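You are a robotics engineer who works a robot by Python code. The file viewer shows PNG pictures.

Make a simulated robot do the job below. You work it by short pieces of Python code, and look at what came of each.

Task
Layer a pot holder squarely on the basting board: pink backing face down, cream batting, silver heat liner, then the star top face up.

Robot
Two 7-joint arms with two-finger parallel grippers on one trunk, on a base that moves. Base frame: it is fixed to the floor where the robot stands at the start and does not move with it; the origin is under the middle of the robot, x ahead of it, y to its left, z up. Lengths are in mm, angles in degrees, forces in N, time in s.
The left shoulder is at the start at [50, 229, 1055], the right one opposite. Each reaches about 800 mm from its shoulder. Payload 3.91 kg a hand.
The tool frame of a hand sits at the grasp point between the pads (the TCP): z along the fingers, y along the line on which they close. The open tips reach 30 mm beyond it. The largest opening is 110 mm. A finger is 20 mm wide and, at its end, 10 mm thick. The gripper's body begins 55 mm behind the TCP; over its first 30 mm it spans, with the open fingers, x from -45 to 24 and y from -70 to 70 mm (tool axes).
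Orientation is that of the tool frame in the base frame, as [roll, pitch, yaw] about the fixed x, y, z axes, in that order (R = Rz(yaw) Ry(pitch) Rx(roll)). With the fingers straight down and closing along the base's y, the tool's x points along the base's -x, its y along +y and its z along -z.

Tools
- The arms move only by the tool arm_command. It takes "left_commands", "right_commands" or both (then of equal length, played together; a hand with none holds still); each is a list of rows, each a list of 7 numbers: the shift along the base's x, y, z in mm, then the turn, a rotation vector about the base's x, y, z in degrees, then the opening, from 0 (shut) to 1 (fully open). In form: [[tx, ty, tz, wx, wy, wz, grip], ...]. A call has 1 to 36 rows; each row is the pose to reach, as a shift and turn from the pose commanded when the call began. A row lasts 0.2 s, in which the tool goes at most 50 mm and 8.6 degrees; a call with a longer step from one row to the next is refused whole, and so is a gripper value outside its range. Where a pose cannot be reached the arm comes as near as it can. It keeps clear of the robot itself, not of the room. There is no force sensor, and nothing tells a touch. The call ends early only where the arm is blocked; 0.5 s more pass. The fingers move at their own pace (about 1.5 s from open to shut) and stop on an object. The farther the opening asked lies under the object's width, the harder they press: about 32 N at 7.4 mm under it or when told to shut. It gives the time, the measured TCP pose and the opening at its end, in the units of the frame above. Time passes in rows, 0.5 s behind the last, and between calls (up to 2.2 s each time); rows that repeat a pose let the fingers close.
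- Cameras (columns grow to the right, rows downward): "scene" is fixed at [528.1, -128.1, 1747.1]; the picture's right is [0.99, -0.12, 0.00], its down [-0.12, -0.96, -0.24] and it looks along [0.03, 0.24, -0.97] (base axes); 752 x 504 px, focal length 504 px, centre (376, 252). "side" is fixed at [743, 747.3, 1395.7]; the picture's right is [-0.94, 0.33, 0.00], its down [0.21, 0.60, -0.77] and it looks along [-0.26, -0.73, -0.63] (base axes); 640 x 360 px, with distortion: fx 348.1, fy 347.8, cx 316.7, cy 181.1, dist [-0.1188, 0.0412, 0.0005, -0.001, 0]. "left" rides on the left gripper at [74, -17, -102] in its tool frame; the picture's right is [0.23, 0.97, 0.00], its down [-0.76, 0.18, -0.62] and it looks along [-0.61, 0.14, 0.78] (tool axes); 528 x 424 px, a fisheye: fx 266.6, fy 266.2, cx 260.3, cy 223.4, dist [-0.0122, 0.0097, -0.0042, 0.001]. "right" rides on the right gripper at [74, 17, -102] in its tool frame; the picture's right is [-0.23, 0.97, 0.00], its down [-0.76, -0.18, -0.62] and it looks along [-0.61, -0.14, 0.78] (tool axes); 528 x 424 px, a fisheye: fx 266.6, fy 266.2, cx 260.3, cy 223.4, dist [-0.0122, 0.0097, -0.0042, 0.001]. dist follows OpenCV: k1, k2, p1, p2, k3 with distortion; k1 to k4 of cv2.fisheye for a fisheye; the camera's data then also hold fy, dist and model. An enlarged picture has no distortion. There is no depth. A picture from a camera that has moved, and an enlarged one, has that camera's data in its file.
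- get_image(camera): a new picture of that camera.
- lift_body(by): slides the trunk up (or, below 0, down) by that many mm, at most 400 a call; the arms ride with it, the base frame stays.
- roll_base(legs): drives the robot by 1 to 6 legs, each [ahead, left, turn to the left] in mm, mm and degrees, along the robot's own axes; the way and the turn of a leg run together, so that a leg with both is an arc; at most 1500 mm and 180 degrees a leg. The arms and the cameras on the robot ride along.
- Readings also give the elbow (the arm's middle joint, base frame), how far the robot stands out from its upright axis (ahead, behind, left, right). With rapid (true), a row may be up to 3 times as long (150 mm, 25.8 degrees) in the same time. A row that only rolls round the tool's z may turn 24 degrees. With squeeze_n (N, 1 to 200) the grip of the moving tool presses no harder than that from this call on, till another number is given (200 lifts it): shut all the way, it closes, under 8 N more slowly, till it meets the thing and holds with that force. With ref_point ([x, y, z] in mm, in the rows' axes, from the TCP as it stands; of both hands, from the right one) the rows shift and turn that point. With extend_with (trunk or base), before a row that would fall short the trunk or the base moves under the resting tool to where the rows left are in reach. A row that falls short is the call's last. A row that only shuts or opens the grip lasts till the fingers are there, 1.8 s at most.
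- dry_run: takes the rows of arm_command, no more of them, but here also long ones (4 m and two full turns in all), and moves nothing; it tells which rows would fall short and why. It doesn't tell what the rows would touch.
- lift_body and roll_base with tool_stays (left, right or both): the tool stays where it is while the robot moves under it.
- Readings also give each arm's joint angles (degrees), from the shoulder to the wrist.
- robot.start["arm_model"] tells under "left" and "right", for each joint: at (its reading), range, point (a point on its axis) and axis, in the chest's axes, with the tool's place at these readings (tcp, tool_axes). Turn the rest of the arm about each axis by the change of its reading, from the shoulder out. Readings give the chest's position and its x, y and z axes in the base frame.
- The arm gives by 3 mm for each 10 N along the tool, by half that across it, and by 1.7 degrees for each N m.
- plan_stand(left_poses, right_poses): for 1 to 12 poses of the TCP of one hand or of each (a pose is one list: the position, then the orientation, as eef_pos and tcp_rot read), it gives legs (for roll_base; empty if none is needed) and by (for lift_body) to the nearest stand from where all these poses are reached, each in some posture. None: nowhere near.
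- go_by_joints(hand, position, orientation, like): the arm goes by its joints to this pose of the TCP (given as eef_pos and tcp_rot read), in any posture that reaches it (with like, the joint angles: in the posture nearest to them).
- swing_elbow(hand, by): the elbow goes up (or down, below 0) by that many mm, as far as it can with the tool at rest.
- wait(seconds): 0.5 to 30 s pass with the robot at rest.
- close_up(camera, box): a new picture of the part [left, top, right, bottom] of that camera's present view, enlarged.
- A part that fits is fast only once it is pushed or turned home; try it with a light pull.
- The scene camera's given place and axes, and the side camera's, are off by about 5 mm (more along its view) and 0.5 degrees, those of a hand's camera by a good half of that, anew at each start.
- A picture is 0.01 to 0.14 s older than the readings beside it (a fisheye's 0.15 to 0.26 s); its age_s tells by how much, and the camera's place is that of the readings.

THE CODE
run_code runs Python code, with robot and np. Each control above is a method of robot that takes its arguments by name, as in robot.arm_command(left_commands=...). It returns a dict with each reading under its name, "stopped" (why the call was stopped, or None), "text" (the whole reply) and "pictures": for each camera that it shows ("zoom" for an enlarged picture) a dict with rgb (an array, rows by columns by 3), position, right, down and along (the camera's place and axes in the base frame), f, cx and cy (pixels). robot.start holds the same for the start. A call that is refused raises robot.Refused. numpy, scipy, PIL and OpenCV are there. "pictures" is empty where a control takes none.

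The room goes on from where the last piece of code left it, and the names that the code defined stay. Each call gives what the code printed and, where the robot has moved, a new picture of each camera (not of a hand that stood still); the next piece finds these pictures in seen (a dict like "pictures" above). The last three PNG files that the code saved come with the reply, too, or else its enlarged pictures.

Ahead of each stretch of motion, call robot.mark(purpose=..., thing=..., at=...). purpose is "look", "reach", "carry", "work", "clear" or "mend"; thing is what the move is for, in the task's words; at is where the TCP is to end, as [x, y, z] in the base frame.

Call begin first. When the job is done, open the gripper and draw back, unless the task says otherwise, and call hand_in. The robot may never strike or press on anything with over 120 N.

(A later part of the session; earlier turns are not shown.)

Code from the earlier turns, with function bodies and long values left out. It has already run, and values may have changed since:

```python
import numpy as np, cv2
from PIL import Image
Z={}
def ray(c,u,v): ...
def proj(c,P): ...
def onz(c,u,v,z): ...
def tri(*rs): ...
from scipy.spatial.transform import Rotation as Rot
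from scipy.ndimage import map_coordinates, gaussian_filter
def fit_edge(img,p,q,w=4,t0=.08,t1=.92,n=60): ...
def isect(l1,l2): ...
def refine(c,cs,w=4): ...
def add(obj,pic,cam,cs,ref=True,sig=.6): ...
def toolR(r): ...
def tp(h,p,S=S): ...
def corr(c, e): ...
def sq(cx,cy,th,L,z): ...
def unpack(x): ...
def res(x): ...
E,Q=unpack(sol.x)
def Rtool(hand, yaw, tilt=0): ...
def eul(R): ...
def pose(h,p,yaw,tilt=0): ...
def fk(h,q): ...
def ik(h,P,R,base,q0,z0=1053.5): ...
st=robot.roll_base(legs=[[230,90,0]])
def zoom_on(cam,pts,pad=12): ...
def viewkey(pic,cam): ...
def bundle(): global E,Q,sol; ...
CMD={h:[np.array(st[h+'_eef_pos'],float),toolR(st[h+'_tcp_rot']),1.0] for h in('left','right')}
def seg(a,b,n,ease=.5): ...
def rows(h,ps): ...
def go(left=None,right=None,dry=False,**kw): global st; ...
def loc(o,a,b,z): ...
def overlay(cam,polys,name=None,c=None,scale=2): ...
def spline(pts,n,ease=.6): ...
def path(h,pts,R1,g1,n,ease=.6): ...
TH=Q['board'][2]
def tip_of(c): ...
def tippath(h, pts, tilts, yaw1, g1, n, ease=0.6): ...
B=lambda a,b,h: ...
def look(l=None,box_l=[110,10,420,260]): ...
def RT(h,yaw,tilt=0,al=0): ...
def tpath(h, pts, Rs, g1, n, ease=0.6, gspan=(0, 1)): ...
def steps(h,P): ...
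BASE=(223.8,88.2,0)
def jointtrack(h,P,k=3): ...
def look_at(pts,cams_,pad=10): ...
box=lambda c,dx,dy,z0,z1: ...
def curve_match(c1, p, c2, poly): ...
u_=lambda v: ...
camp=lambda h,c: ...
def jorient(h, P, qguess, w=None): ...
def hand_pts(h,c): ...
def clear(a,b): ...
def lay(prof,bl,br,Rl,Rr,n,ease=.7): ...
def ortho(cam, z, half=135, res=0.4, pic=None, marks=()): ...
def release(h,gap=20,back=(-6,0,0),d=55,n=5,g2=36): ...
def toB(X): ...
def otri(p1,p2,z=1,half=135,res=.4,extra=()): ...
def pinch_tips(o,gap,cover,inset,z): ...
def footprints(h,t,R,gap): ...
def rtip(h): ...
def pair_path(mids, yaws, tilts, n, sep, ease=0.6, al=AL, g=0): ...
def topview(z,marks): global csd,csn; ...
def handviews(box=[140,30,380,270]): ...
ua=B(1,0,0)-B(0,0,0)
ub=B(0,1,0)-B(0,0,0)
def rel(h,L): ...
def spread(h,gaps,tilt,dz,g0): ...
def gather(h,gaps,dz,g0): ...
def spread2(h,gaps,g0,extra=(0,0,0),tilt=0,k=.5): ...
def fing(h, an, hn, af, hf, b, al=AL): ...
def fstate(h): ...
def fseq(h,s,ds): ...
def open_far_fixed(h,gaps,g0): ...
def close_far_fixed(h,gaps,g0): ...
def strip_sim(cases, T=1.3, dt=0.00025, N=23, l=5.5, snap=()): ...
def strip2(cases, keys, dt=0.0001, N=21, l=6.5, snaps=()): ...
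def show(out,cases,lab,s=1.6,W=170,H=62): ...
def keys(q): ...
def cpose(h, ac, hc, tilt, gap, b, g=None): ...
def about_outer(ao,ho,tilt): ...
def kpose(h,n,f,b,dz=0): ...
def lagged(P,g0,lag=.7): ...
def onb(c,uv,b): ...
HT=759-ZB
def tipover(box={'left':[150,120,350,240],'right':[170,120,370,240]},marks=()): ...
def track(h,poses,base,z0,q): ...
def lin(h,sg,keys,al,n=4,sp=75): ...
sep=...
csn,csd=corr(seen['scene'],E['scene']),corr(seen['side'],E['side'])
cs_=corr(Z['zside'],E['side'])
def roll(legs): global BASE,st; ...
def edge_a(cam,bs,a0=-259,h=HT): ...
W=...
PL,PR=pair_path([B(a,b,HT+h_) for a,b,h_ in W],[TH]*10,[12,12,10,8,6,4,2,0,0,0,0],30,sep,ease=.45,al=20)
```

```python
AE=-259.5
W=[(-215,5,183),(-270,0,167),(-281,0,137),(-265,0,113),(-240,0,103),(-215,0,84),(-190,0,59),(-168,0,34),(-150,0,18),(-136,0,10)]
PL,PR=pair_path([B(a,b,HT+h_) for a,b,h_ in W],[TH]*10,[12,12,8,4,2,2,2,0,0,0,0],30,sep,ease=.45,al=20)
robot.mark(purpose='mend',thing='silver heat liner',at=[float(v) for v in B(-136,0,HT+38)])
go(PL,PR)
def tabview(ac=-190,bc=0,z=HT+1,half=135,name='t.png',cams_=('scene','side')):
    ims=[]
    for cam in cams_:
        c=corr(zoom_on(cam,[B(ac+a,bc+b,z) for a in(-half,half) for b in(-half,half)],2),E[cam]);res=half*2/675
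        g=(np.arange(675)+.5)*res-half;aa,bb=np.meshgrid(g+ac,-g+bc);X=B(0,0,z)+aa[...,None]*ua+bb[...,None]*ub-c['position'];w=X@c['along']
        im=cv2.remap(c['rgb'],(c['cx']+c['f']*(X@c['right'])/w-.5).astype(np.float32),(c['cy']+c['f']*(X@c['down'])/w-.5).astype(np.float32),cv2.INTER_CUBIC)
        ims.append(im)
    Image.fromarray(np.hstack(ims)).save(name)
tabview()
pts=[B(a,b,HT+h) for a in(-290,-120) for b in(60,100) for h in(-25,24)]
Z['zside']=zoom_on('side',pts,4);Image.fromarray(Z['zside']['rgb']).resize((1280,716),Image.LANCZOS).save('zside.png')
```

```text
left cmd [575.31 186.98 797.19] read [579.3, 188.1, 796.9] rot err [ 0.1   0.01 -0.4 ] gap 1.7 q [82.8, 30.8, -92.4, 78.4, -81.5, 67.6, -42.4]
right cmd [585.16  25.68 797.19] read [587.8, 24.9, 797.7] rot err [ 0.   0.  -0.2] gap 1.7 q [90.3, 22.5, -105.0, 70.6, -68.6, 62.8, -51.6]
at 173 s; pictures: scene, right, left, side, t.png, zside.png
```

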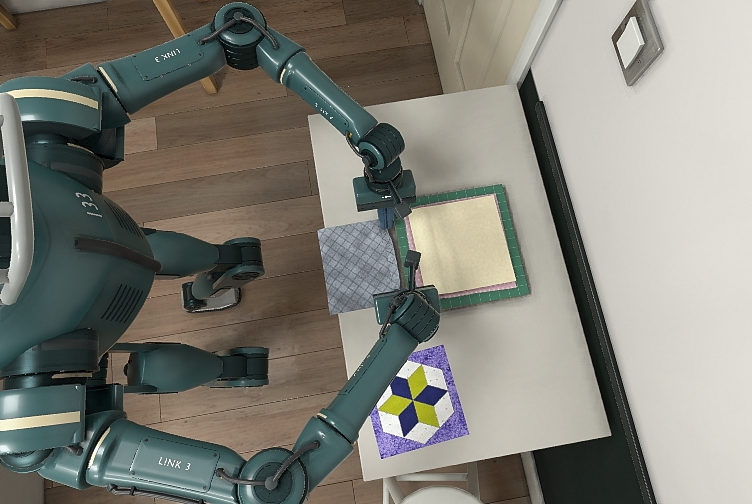

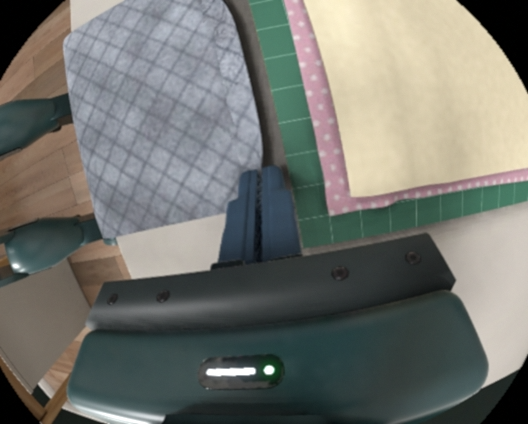

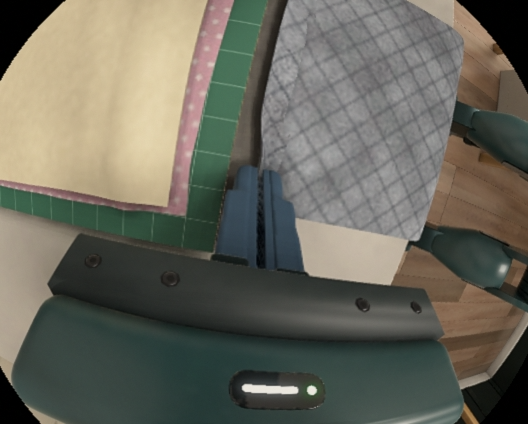

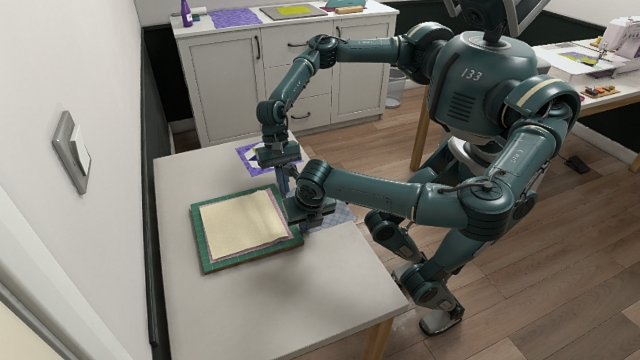

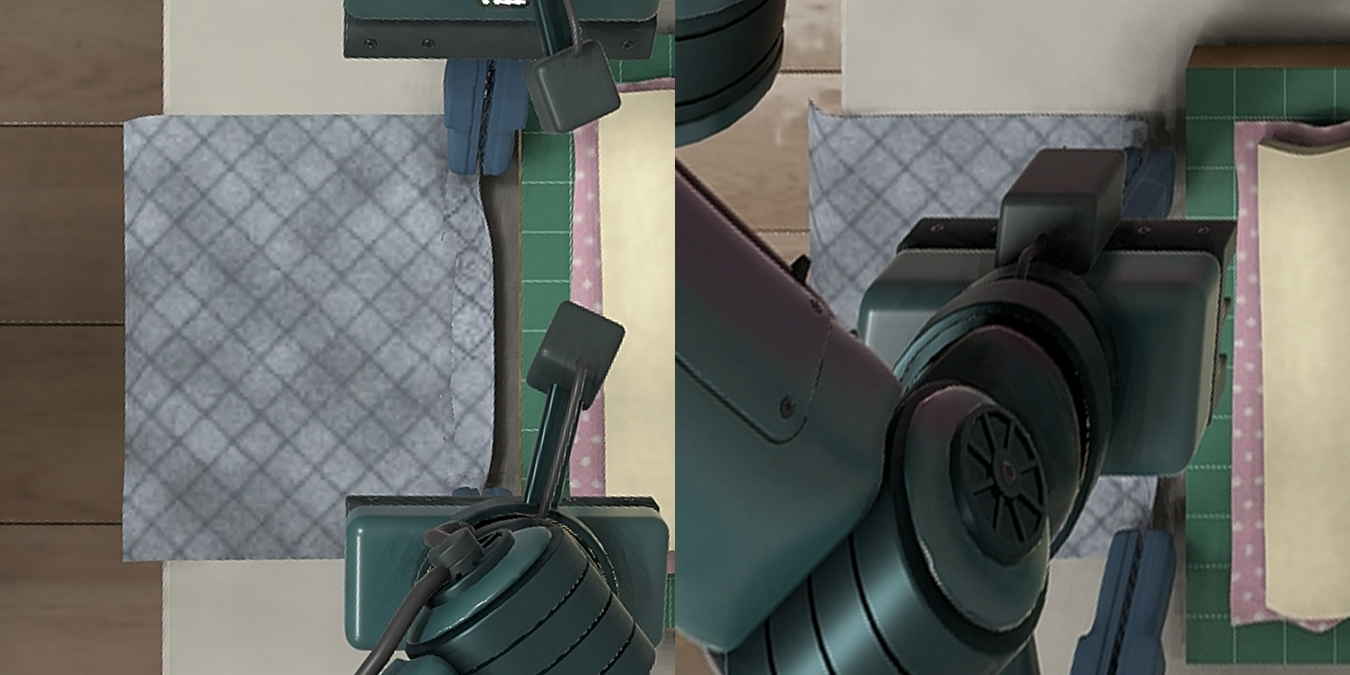

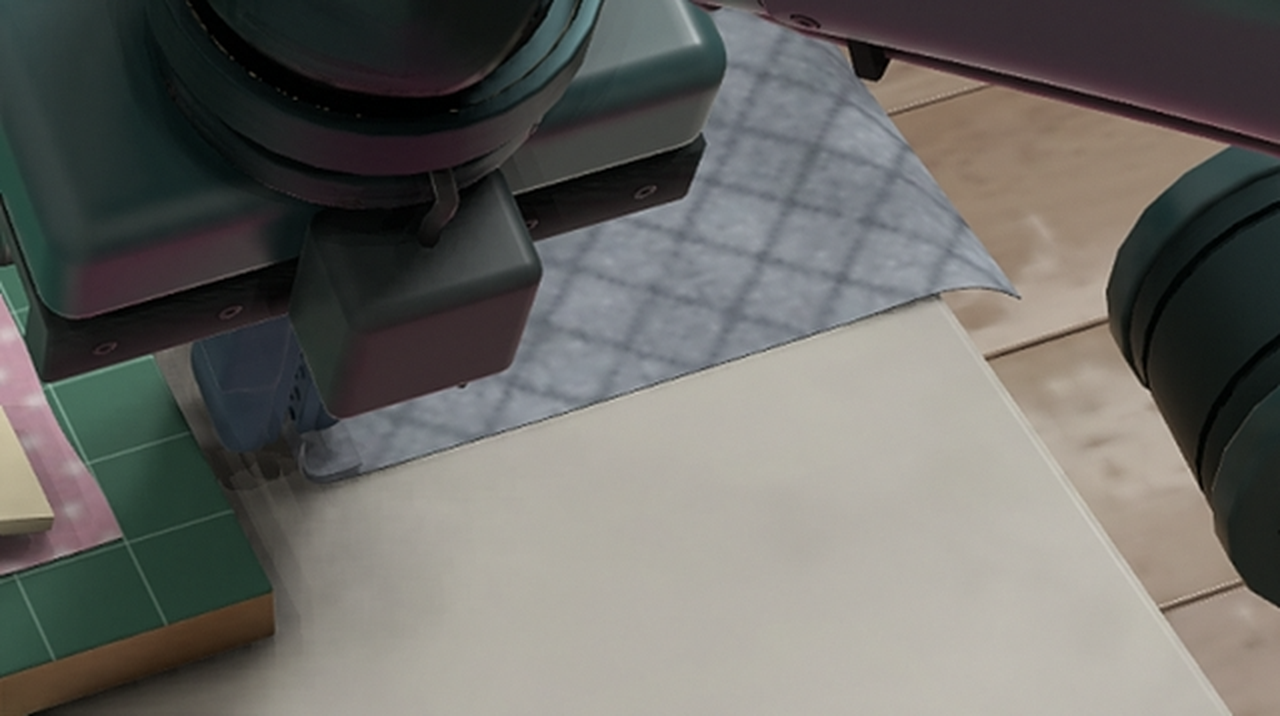

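```python
def sync():
    for h in('left','right'): CMD[h][0]=np.array(st[h+'_eef_pos'],float)
print(st['robot x, y, heading'],st['chest position'])
for h in ('left','right'): print(h,toB(rtip(h)),toB(tip_of(CMD[h])))
def npose(h,an,hn,T,gap,b,al,g=None,yaw=TH):
    # near finger's inner tip edge (its middle) at a, h
    t=np.radians(T);R=RT(h,yaw,T,al)
    return [B(an+gap/2*np.cos(t),b,hn+gap/2*np.sin(t))-30*R[:,2],R,gap/110 if g is None else g]
def nstate(h,c=None):
    if c is None: c=[np.array(st[h+'_eef_pos']),toolR(st[h+'_tcp_rot']),st[h+'_finger_gap']/110]
    v=c[1][:,1]*(1 if c[1][:,1]@ua>0 else -1);return toB(tip_of(c)-v*c[2]*55)
def npath(h,K,n,ease=.5):
    # K rows: a, h, T, gap, b, al (first row: the start)
    from scipy.interpolate import PchipInterpolator,CubicSpline
    K=np.array(K,float);s=np.r_[0,np.cumsum(np.sqrt((np.diff(K[:,[0,1,4]],axis=0)**2).sum(1)+(1.5*np.diff(K[:,2]))**2+1e-6))];s/=s[-1]
    t=np.arange(1,n+1)/n;t=(1-ease)*t+ease*(t*t*(3-2*t));V=PchipInterpolator(s,K)(t);V[:,:2]=CubicSpline(s,K[:,:2],bc_type='natural')(t)
    return [npose(h,*v) for v in V]
sv={h:list(CMD[h]) for h in CMD};sync()
for ALX in(20,26):
    PP={}
    for h,sg in(('left',1),('right',-1)):
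        n0=nstate(h);b0=n0[1]
        first=[npose(h,n0[0]-3,n0[2],0,5,b0,20),npose(h,n0[0]-7,n0[2]+1,0,9,b0,20)]
        K=[(n0[0]-7,n0[2]+1,0,9,b0,20),(n0[0]-18,HT+30,4,16,b0,20),(-205,HT+47,18,36,sg*76,22),(-268,HT+34,36,50,sg*80,ALX),(-294,HT+10,44,52,sg*80.5,ALX),(-285,HT-10,44,52,sg*80.5,ALX),(-271,HT-24,44,52,sg*80.5,ALX)]
        PP[h]=first+npath(h,K,20);steps(h,PP[h]);jointtrack(h,PP[h],7)
    print(min(clear(a,b) for a,b in zip(PP['left'],PP['right'])));go(PP['left'],PP['right'],dry=True)
```

```text
[35.9, 91.0, -0.1] [35.9, 89.6, 1050.2]
left [-132.02   71.46   -2.54] [-136.     70.54   -2.23]
right [-133.38  -71.48   -1.72] [-136.    -70.54   -2.23]
left max step 16.2 3.9
0 [578. 188. 797.] [ 83.  31. -92.  78. -82.  67. -42.] 0.0 [ 361.  459. 1018.]
7 [538. 189. 834.] [ 87.  41. -93. 101. -95.  61. -28.] 0.0 [ 334.  505. 1038.]
14 [440. 188. 828.] [  79.   50.  -98.  136. -146.   66.    5.] 0.0 [ 298.  542. 1010.]
21 [439. 189. 773.] [  49.   49.  -79.  133. -162.   67.   -8.] 13.5 [254. 541. 915.]
right max step 16.1 3.9
0 [586.  25. 798.] [  90.   23. -105.   72.  -69.   63.  -51.] 0.0 [ 379. -244. 1051.]
7 [546.  19. 835.] [  98.   34. -108.   97.  -83.   51.  -36.] 0.0 [ 352. -298. 1084.]
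14 [451.   8. 828.] [  92.   47. -110.  133. -143.   55.    5.] 0.0 [ 313. -352. 1054.]
21 [450.   7. 773.] [  40.   46.  -69.  130. -162.   63.  -20.] 0.0 [ 237. -351.  884.]
46.00523144067301
left hand would fall short: row 19, 20, 21, 22 (row 19: joint 5 at its end (1 is at the shoulder); short by 9.0 mm and 1.0 degrees; another posture of the arm reaches the last pose; with extend_with the robot looks for a place from which the rows are in reach)
left max step 16.1 4.0
0 [578. 188. 797.] [ 83.  31. -92.  78. -82.  67. -42.] 0.0 [ 361.  459. 1018.]
7 [538. 189. 835.] [ 87.  40. -94. 101. -95.  61. -27.] 0.0 [ 335.  505. 1039.]
14 [441. 191. 827.] [  76.   55.  -96.  136. -146.   57.    1.] 0.0 [ 276.  560. 1004.]
21 [440. 192. 772.] [   7.   33.  -34.  133. -162.   67.  -46.] 0.0 [134. 480. 793.]
right max step 16.1 4.0
0 [586.  25. 798.] [  90.   23. -105.   72.  -69.   63.  -51.] 0.0 [ 379. -244. 1051.]
7 [546.  19. 835.] [  98.   34. -108.   97.  -83.   51.  -36.] 0.0 [ 352. -297. 1085.]
14 [452.   5. 827.] [  89.   52. -109.  132. -143.   46.   -0.] 0.0 [ 294. -370. 1043.]
21 [451.   5. 772.] [  59.   53.  -91.  129. -162.   48.   -7.] 0.0 [ 262. -373.  950.]
46.00523144067301
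every row is in reach
at 173 s; pictures: scene, side
```

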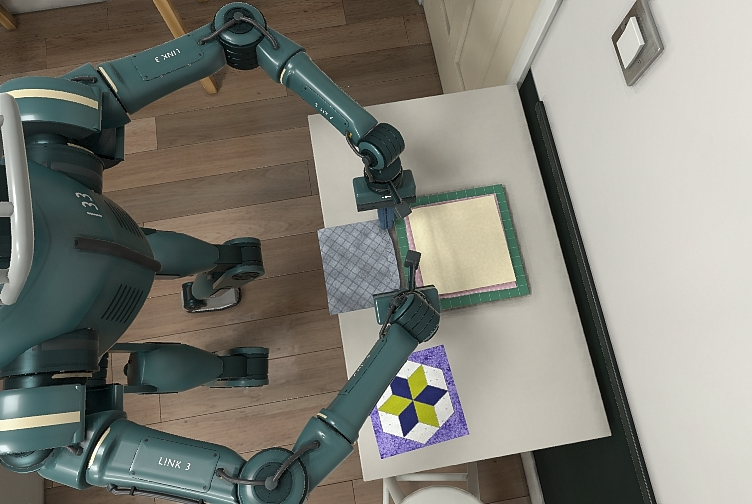

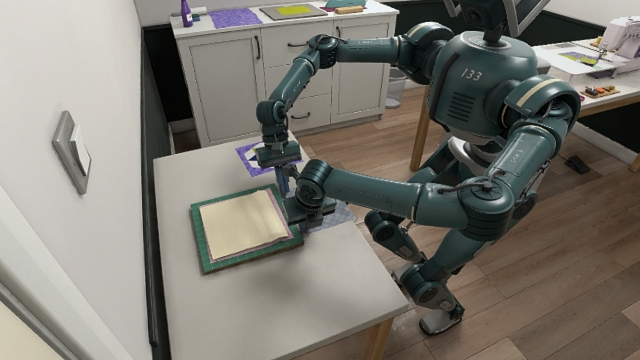

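```python
for TX,ALX in((36,24),(38,28)):
    PP={}
    for h,sg in(('left',1),('right',-1)):
        n0=nstate(h);b0=n0[1]
        first=[npose(h,n0[0]-3,n0[2],0,5,b0,20),npose(h,n0[0]-7,n0[2]+1,0,9,b0,20)]
        K=[(n0[0]-7,n0[2]+1,0,9,b0,20),(n0[0]-18,HT+30,4,16,b0,20),(-205,HT+44,16,42,sg*76,22),(-266,HT+32,30,60,sg*80,ALX),(-290,HT+9,TX,62,sg*80.5,ALX),(-283,HT-10,TX,62,sg*80.5,ALX),(-271,HT-25,TX,62,sg*80.5,ALX)]
        PP[h]=first+npath(h,K,20);steps(h,PP[h]);jointtrack(h,PP[h],7)
    print(min(clear(a,b) for a,b in zip(PP['left'],PP['right'])));go(PP['left'],PP['right'],dry=True)
```

```text
left max step 14.8 3.1
0 [578. 188. 797.] [ 83.  31. -92.  78. -82.  67. -42.] 0.0 [ 361.  459. 1018.]
7 [541. 189. 832.] [ 87.  40. -93.  99. -93.  61. -29.] 0.0 [ 337.  501. 1038.]
14 [453. 191. 828.] [  80.   52.  -96.  131. -133.   57.   -3.] 0.0 [ 289.  551. 1018.]
21 [449. 191. 774.] [  71.   51. -100.  130. -153.   55.    3.] 0.0 [283. 549. 982.]
right max step 14.7 3.1
0 [586.  25. 798.] [  90.   23. -105.   72.  -69.   63.  -51.] 0.0 [ 379. -244. 1051.]
7 [550.  20. 832.] [  97.   33. -108.   94.  -81.   52.  -37.] 0.0 [ 355. -293. 1082.]
14 [463.   7. 828.] [  94.   48. -110.  127. -129.   46.   -5.] 0.0 [ 308. -357. 1063.]
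21 [460.   6. 774.] [  83.   48. -111.  126. -150.   45.    3.] 0.0 [ 306. -356. 1019.]
46.00523144067301
every row is in reach
left max step 15.0 3.8
0 [578. 188. 797.] [ 83.  31. -92.  78. -82.  67. -42.] 0.0 [ 361.  459. 1018.]
7 [541. 189. 832.] [ 87.  40. -93.  99. -93.  62. -29.] 0.0 [ 338.  501. 1038.]
14 [453. 193. 827.] [  78.   55.  -95.  131. -133.   52.   -6.] 0.0 [ 276.  561. 1013.]
21 [448. 193. 774.] [  67.   54.  -98.  130. -157.   49.    1.] 0.0 [267. 559. 975.]
right max step 14.8 3.8
0 [586.  25. 798.] [  90.   23. -105.   72.  -69.   63.  -51.] 0.0 [ 379. -244. 1051.]
7 [550.  20. 832.] [  97.   33. -108.   94.  -81.   52.  -37.] 0.0 [ 355. -292. 1083.]
14 [463.   5. 827.] [  92.   51. -110.  127. -128.   41.   -8.] 0.0 [ 297. -368. 1055.]
21 [459.   4. 774.] [  79.   51. -109.  126. -153.   40.    1.] 0.0 [ 291. -368. 1007.]
46.00523144067301
every row is in reach
at 173 s; pictures: scene, side
```

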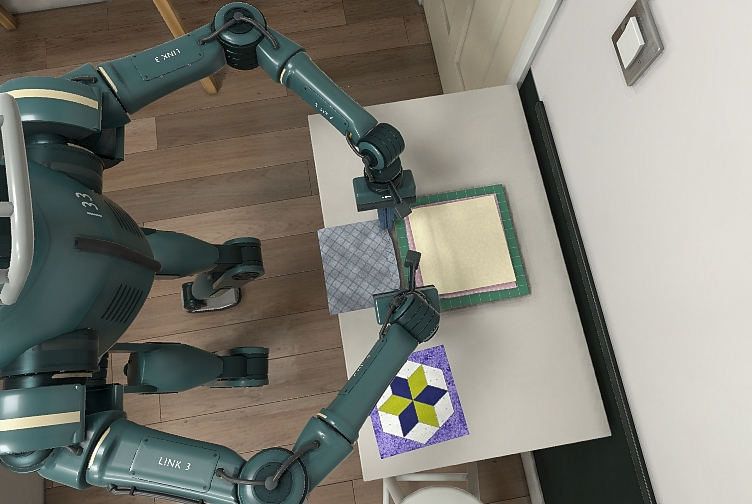

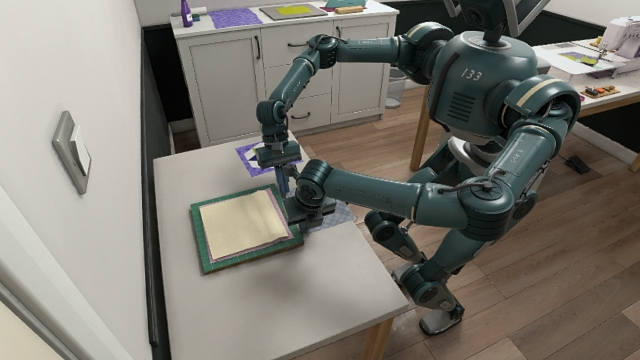

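```python
TX,ALX=37,22;PP={}
for h,sg in(('left',1),('right',-1)):
    n0=nstate(h);b0=n0[1]
    first=[npose(h,n0[0]-3,n0[2]+.5,0,5,b0,20),npose(h,n0[0]-7,n0[2]+2,0,9,b0,20)]
    K=[(n0[0]-7,n0[2]+2,0,9,b0,20),(n0[0]-15,HT+31,4,16,b0,20),(-205,HT+44,16,42,sg*76,21),(-266,HT+32,30,60,sg*80,ALX),(-290,HT+9,TX,62,sg*80.5,ALX),(-283,HT-10,TX,62,sg*80.5,ALX),(-271,HT-24,TX,62,sg*80.5,ALX)]
    PP[h]=first+npath(h,K,20)
robot.mark(purpose='reach',thing='silver heat liner',at=[float(v) for v in (PP['left'][-1][0]+PP['right'][-1][0])/2])
go(PP['left'],PP['right'])
for h in PP: print(h,nstate(h),nstate(h,CMD[h]))
tabview(ac=-210)
handviews([150,60,390,300])
pts=[B(a,b,HT+h) for a in(-300,-230) for b in(60,100) for h in(-35,24)]
Z['zside']=zoom_on('side',pts,4);Image.fromarray(Z['zside']['rgb']).resize((1280,716),Image.LANCZOS).save('zside.png')
```

```text
left cmd [447.9  190.16 775.87] read [446.1, 189.0, 775.7] rot err [-0.11 -0.08 -0.2 ] gap 61.3 q [73.4, 49.8, -102.9, 130.6, -155.6, 57.5, 6.6]
right cmd [459.08   7.02 775.87] read [460.3, 8.2, 773.9] rot err [ 0.2   0.36 -0.37] gap 61.7 q [85.9, 45.0, -114.9, 125.9, -152.2, 47.1, 8.2]
left [-272.58   79.4   -36.17] [-271.     80.5   -36.23]
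right [-269.77  -79.19  -38.02] [-271.    -80.5   -36.23]
at 178 s; pictures: scene, right, left, side, t.png, t2.png, zside.png
```

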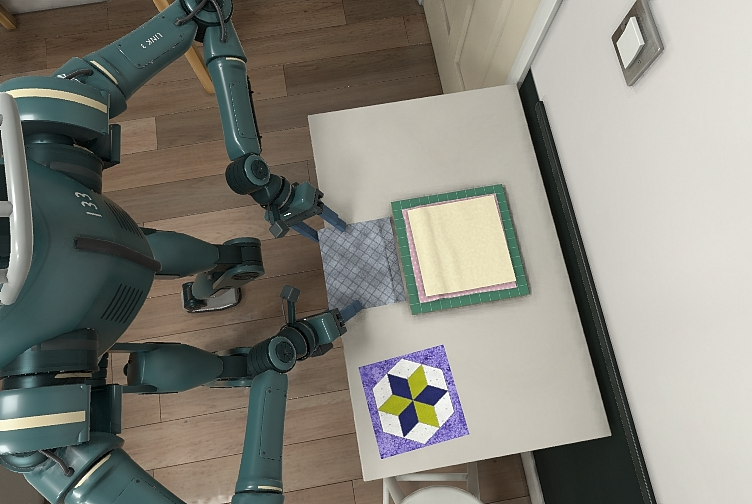

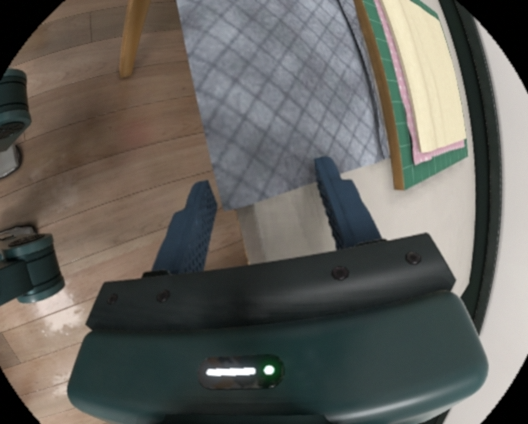

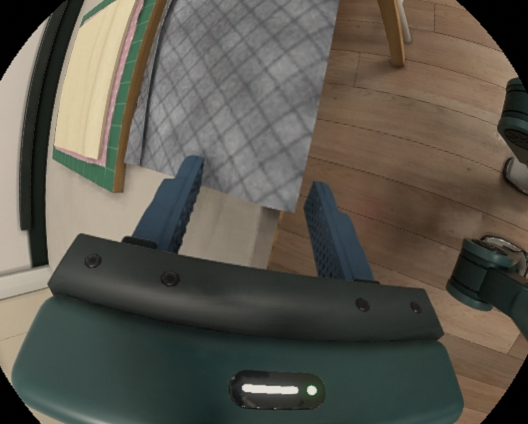

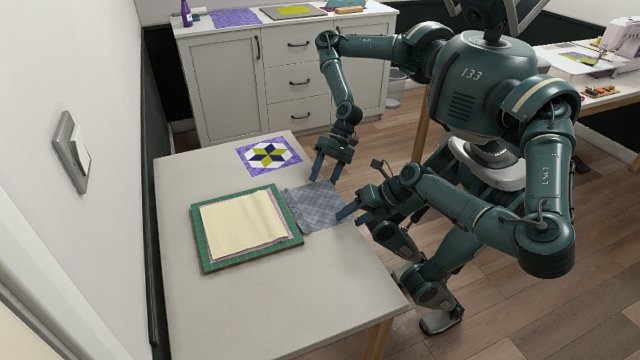

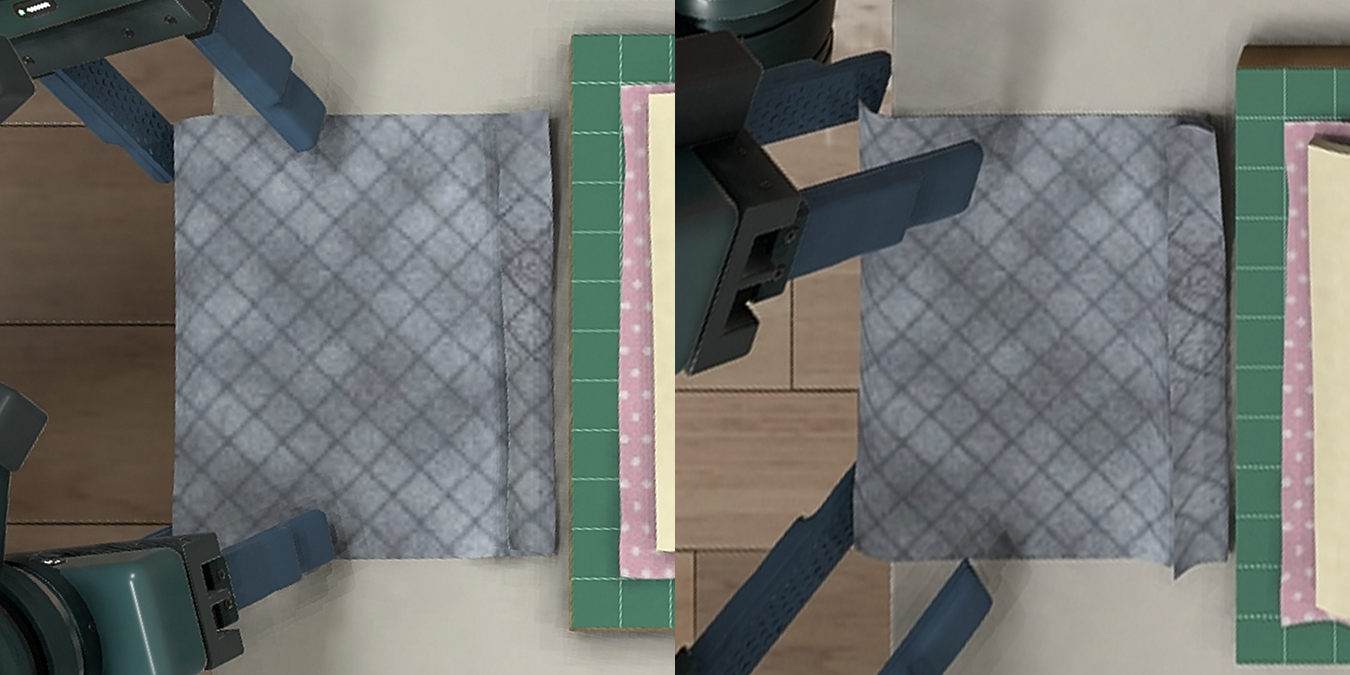

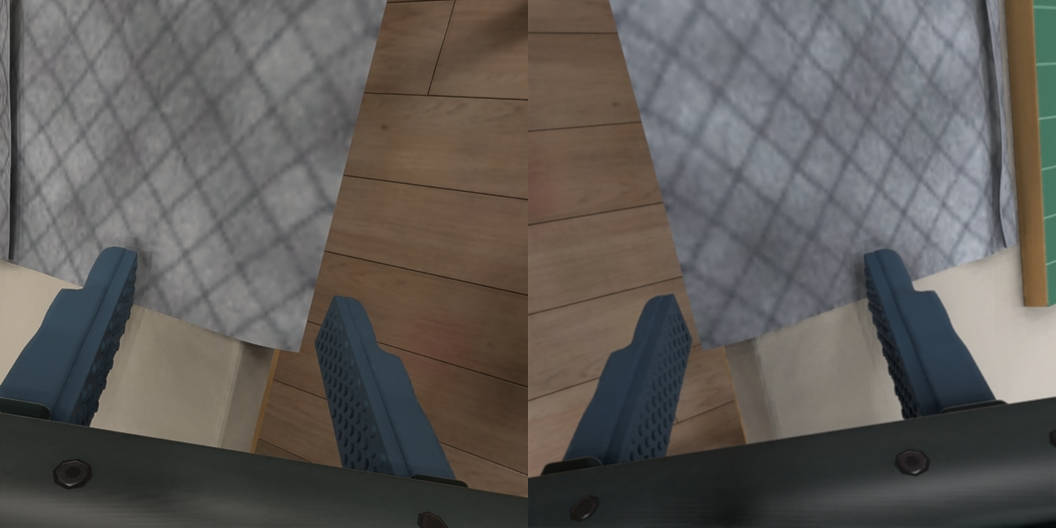

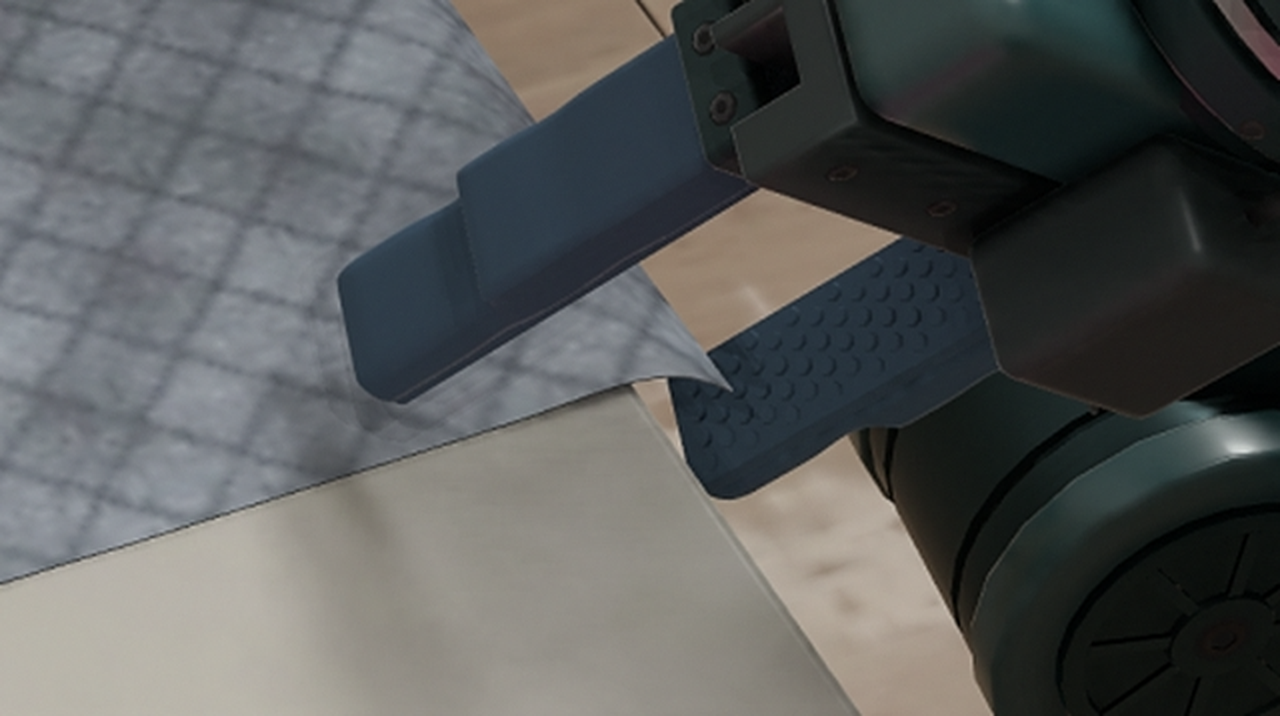

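```python
cl_,cr_,cs_=corr(Z['zleft'],E['left']),corr(Z['zright'],E['right']),corr(Z['zside'],E['side'])
X,e=tri(ray(cs_,733/2,390/2),ray(cl_,300,350));print('F left',toB(X)-[0,0,HT],e)
print('F right',toB(onz(cr_,702-528,349,759-5)))
print('edge L',toB(onz(cl_,240,345,759)),toB(onz(cl_,222,440,759)),'edge R',toB(onz(cr_,755-528,345,759)),toB(onz(cr_,775-528,438,759)))
print(toB(cl_['position']),toB(cr_['position']))
```

```text
F left [-275.9    87.82   -7.57] [np.float64(0.358510388842121), np.float64(0.35851038884228403)]
F right [-274.74  -88.52  -17.23]
edge L [-258.71   90.52  -12.23] [-259.86  123.06  -12.23] edge R [-258.97  -91.68  -12.23] [-259.55 -124.37  -12.23]
[-327.94   60.17  112.64] [-324.95  -60.11  116.63]
at 178 s; pictures: none, as the robot has not moved
```

```python
sync()
KN=[(-268,-23,57),(-266.8,-20,52),(-267.6,-16.5,47),(-268.3,-12.5,42),(-268,-8.5,36),(-267,-4.5,30),(-265.7,-.5,24),(-264.5,3,18),(-264,4,12),(-264,4.2,7),(-264,4.2,3),(-264,4.2,1)]
for h,sg in(('left',1),('right',-1)):
    P=[npose(h,a,HT+h_,TX,g,sg*80.3,ALX) for a,h_,g in KN];P[-1][2]=0;PP[h]=lagged(P,62/110)
robot.mark(purpose='reach',thing='silver heat liner',at=[float(v) for v in (PP['left'][-1][0]+PP['right'][-1][0])/2])
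go(PP['left'],PP['right'])
for h in PP: print(h,nstate(h),nstate(h,CMD[h]))
tabview(ac=-210)
handviews([170,80,350,260])
pts=[B(a,b,HT+h) for a in(-290,-230) for b in(60,100) for h in(-15,30)]
Z['zside']=zoom_on('side',pts,4);Image.fromarray(Z['zside']['rgb']).resize((1280,716),Image.LANCZOS).save('zside.png')
```

```text
left cmd [430.58 188.9  785.72] read [430.7, 190.8, 786.1] rot err [-0.01 -0.09 -0.2 ] gap 1.6 q [73.8, 51.2, -102.3, 134.6, -155.3, 60.3, 7.0]
right cmd [441.75   6.16 785.72] read [441.0, 5.5, 787.8] rot err [ 0.31 -0.   -0.29] gap 1.7 q [87.3, 46.8, -115.0, 131.2, -152.7, 50.2, 9.6]
left [-264.01   82.13   -7.79] [-263.6    80.3    -7.73]
right [-265.    -80.88   -6.09] [-263.6   -80.3    -7.73]
at 186 s; pictures: scene, right, left, side, t.png, t2.png, zside.png
```

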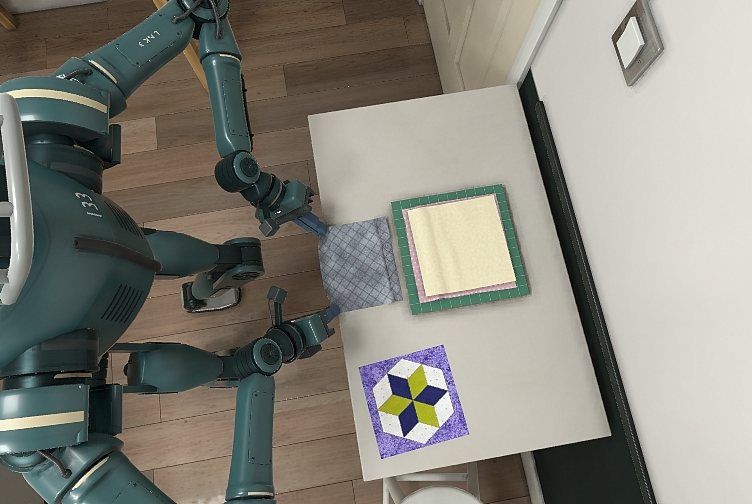

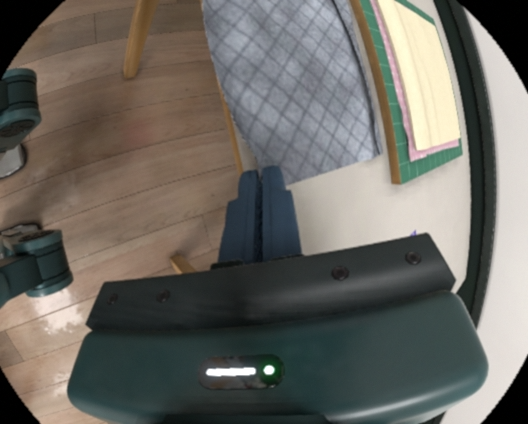

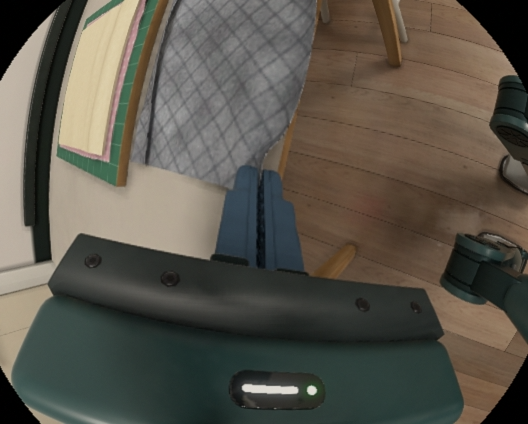

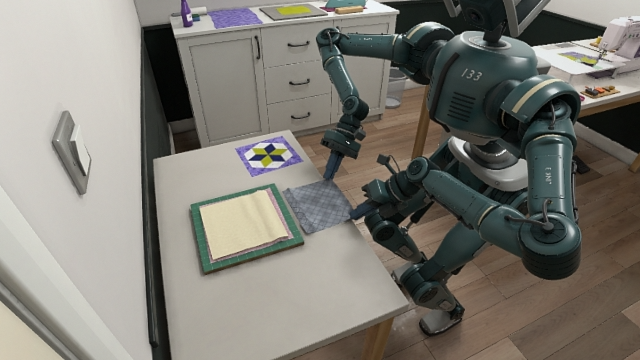

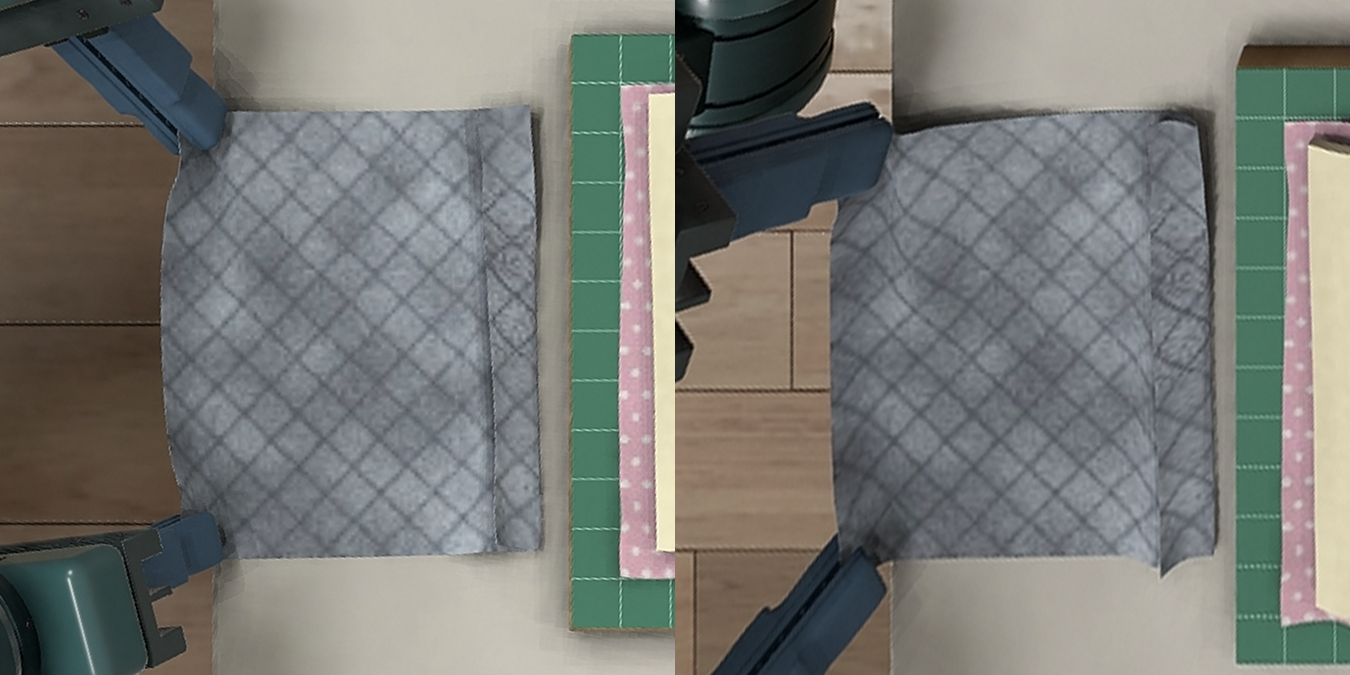

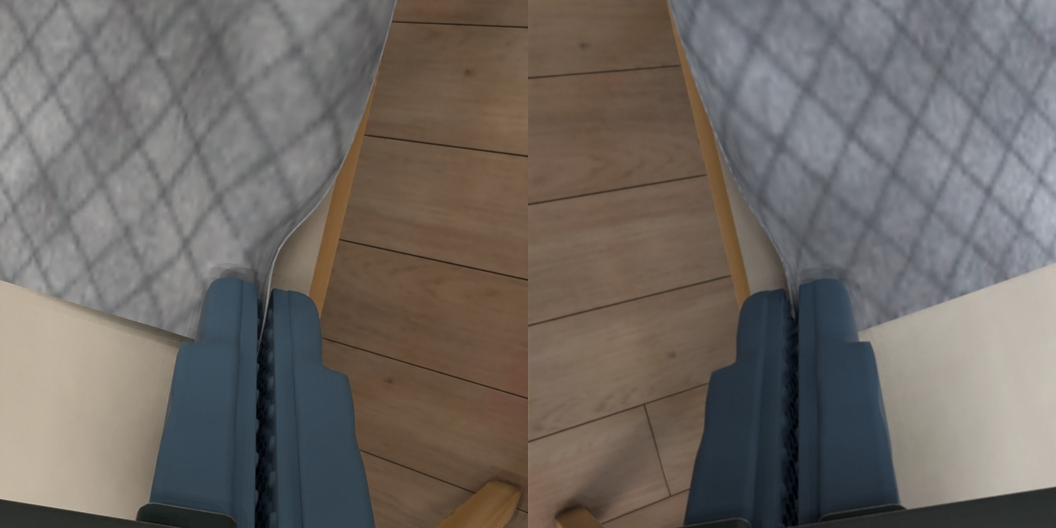

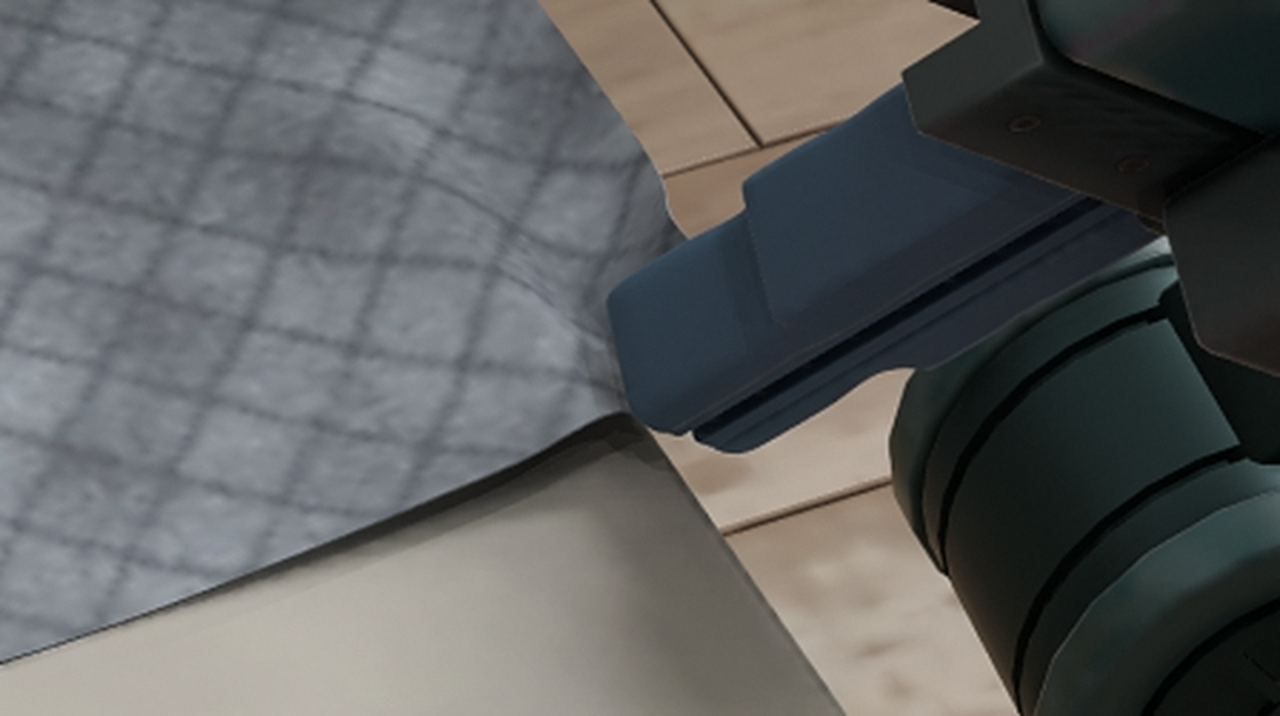

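```python
sync();l_,r_=tip_of(CMD['left']),tip_of(CMD['right']);sep=np.linalg.norm((l_-r_)[:2]);print(sep)
W=[(-259,0.6,HT+30),(-237,.6,HT+78),(-200,.6,HT+130),(-160,1,HT+178),(-100,1.2,188),(-20,1.2,190),(70,1.2,186)]
PL,PR=pair_path([B(*w) for w in W],[TH]*7,[TX,TX,38,40,42,45,48,50],30,sep-.5,ease=.6,al=ALX)
steps('left',PL);jointtrack('left',PL,10);jointtrack('right',PR,10);go(PL,PR,dry=True)
```

```text
163.11003274588222
left max step 18.9 0.9
0 [432. 191. 794.] [  75.   51. -102.  135. -154.   60.    6.] 0.0 [288. 548. 995.]
10 [495. 195. 913.] [  92.   51.  -93.  129. -127.   61.   -6.] 0.0 [ 297.  547. 1060.]
20 [651. 205. 981.] [  96.   40.  -90.   96. -115.   51.  -30.] 0.0 [ 335.  503. 1082.]
29 [759. 211. 975.] [  93.   27.  -88.   64. -105.   43.  -53.] 0.0 [ 372.  440. 1070.]
0 [442.   6. 794.] [  88.   47. -115.  132. -152.   51.    9.] 0.0 [ 310. -354. 1039.]
10 [506.  10. 913.] [ 107.   46. -110.  125. -123.   48.   -6.] 0.0 [ 307. -350. 1114.]
20 [662.  20. 981.] [ 107.   33. -106.   90. -103.   39.  -34.] 0.0 [ 346. -292. 1130.]
29 [770.  26. 975.] [ 98.  18. -99.  55. -87.  36. -64.] 0.0 [ 385. -215. 1092.]
every row is in reach
at 186 s; pictures: scene, side
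```

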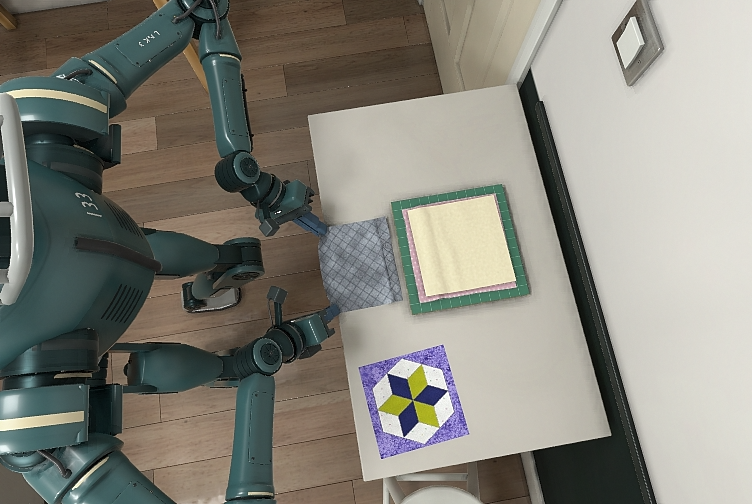

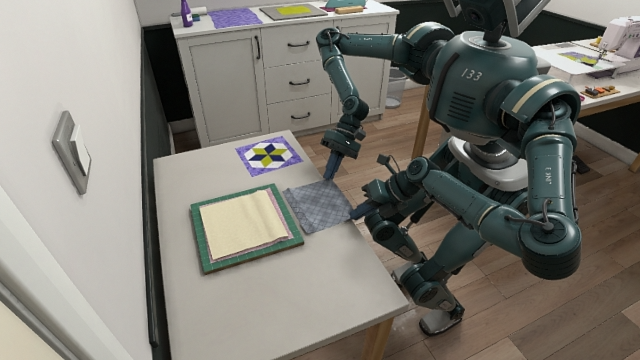

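```python
W=[(-259,0.6,HT+30),(-235,.6,HT+76),(-197,.6,HT+128),(-158,1,HT+178),(-100,1.2,188),(-20,1.2,190),(76,1.2,183)]
PL,PR=pair_path([B(*w) for w in W],[TH]*7,[TX,TX,TX,38,39,40,41,42],30,sep-.5,ease=.8,al=ALX)
robot.mark(purpose='carry',thing='silver heat liner',at=[float(v) for v in (PL[-1][0]+PR[-1][0])/2])
go(PL,PR)
for h in PP: print(h,nstate(h),nstate(h,CMD[h]))
pts=[B(a,b,h) for a in(50,115) for b in(-95,95) for h in(5,70)]
Z['zside']=zoom_on('side',pts,6);Image.fromarray(Z['zside']['rgb']).resize((1280,716),Image.LANCZOS).save('zside.png')
Z['zscene']=zoom_on('scene',pts,6);Image.fromarray(Z['zscene']['rgb']).resize((1280,858),Image.LANCZOS).save('zscene.png')
```

```text
left cmd [767.55 211.69 974.9 ] read [767.3, 209.8, 973.9] rot err [ 0.45 -0.13 -0.06] gap 1.6 q [93.2, 21.3, -84.7, 53.0, -95.6, 50.7, -62.2]
right cmd [778.83  26.95 974.9 ] read [778.8, 27.6, 974.1] rot err [ 0.17  0.22 -0.18] gap 1.6 q [96.8, 10.2, -94.4, 38.4, -76.9, 47.3, -75.9]
left [ 75.09  80.78 181.43] [ 76.    82.51 183.  ]
right [ 75.37 -79.44 181.64] [ 76.   -80.11 183.  ]
at 193 s; pictures: scene, right, left, side, zside.png, zscene.png
```

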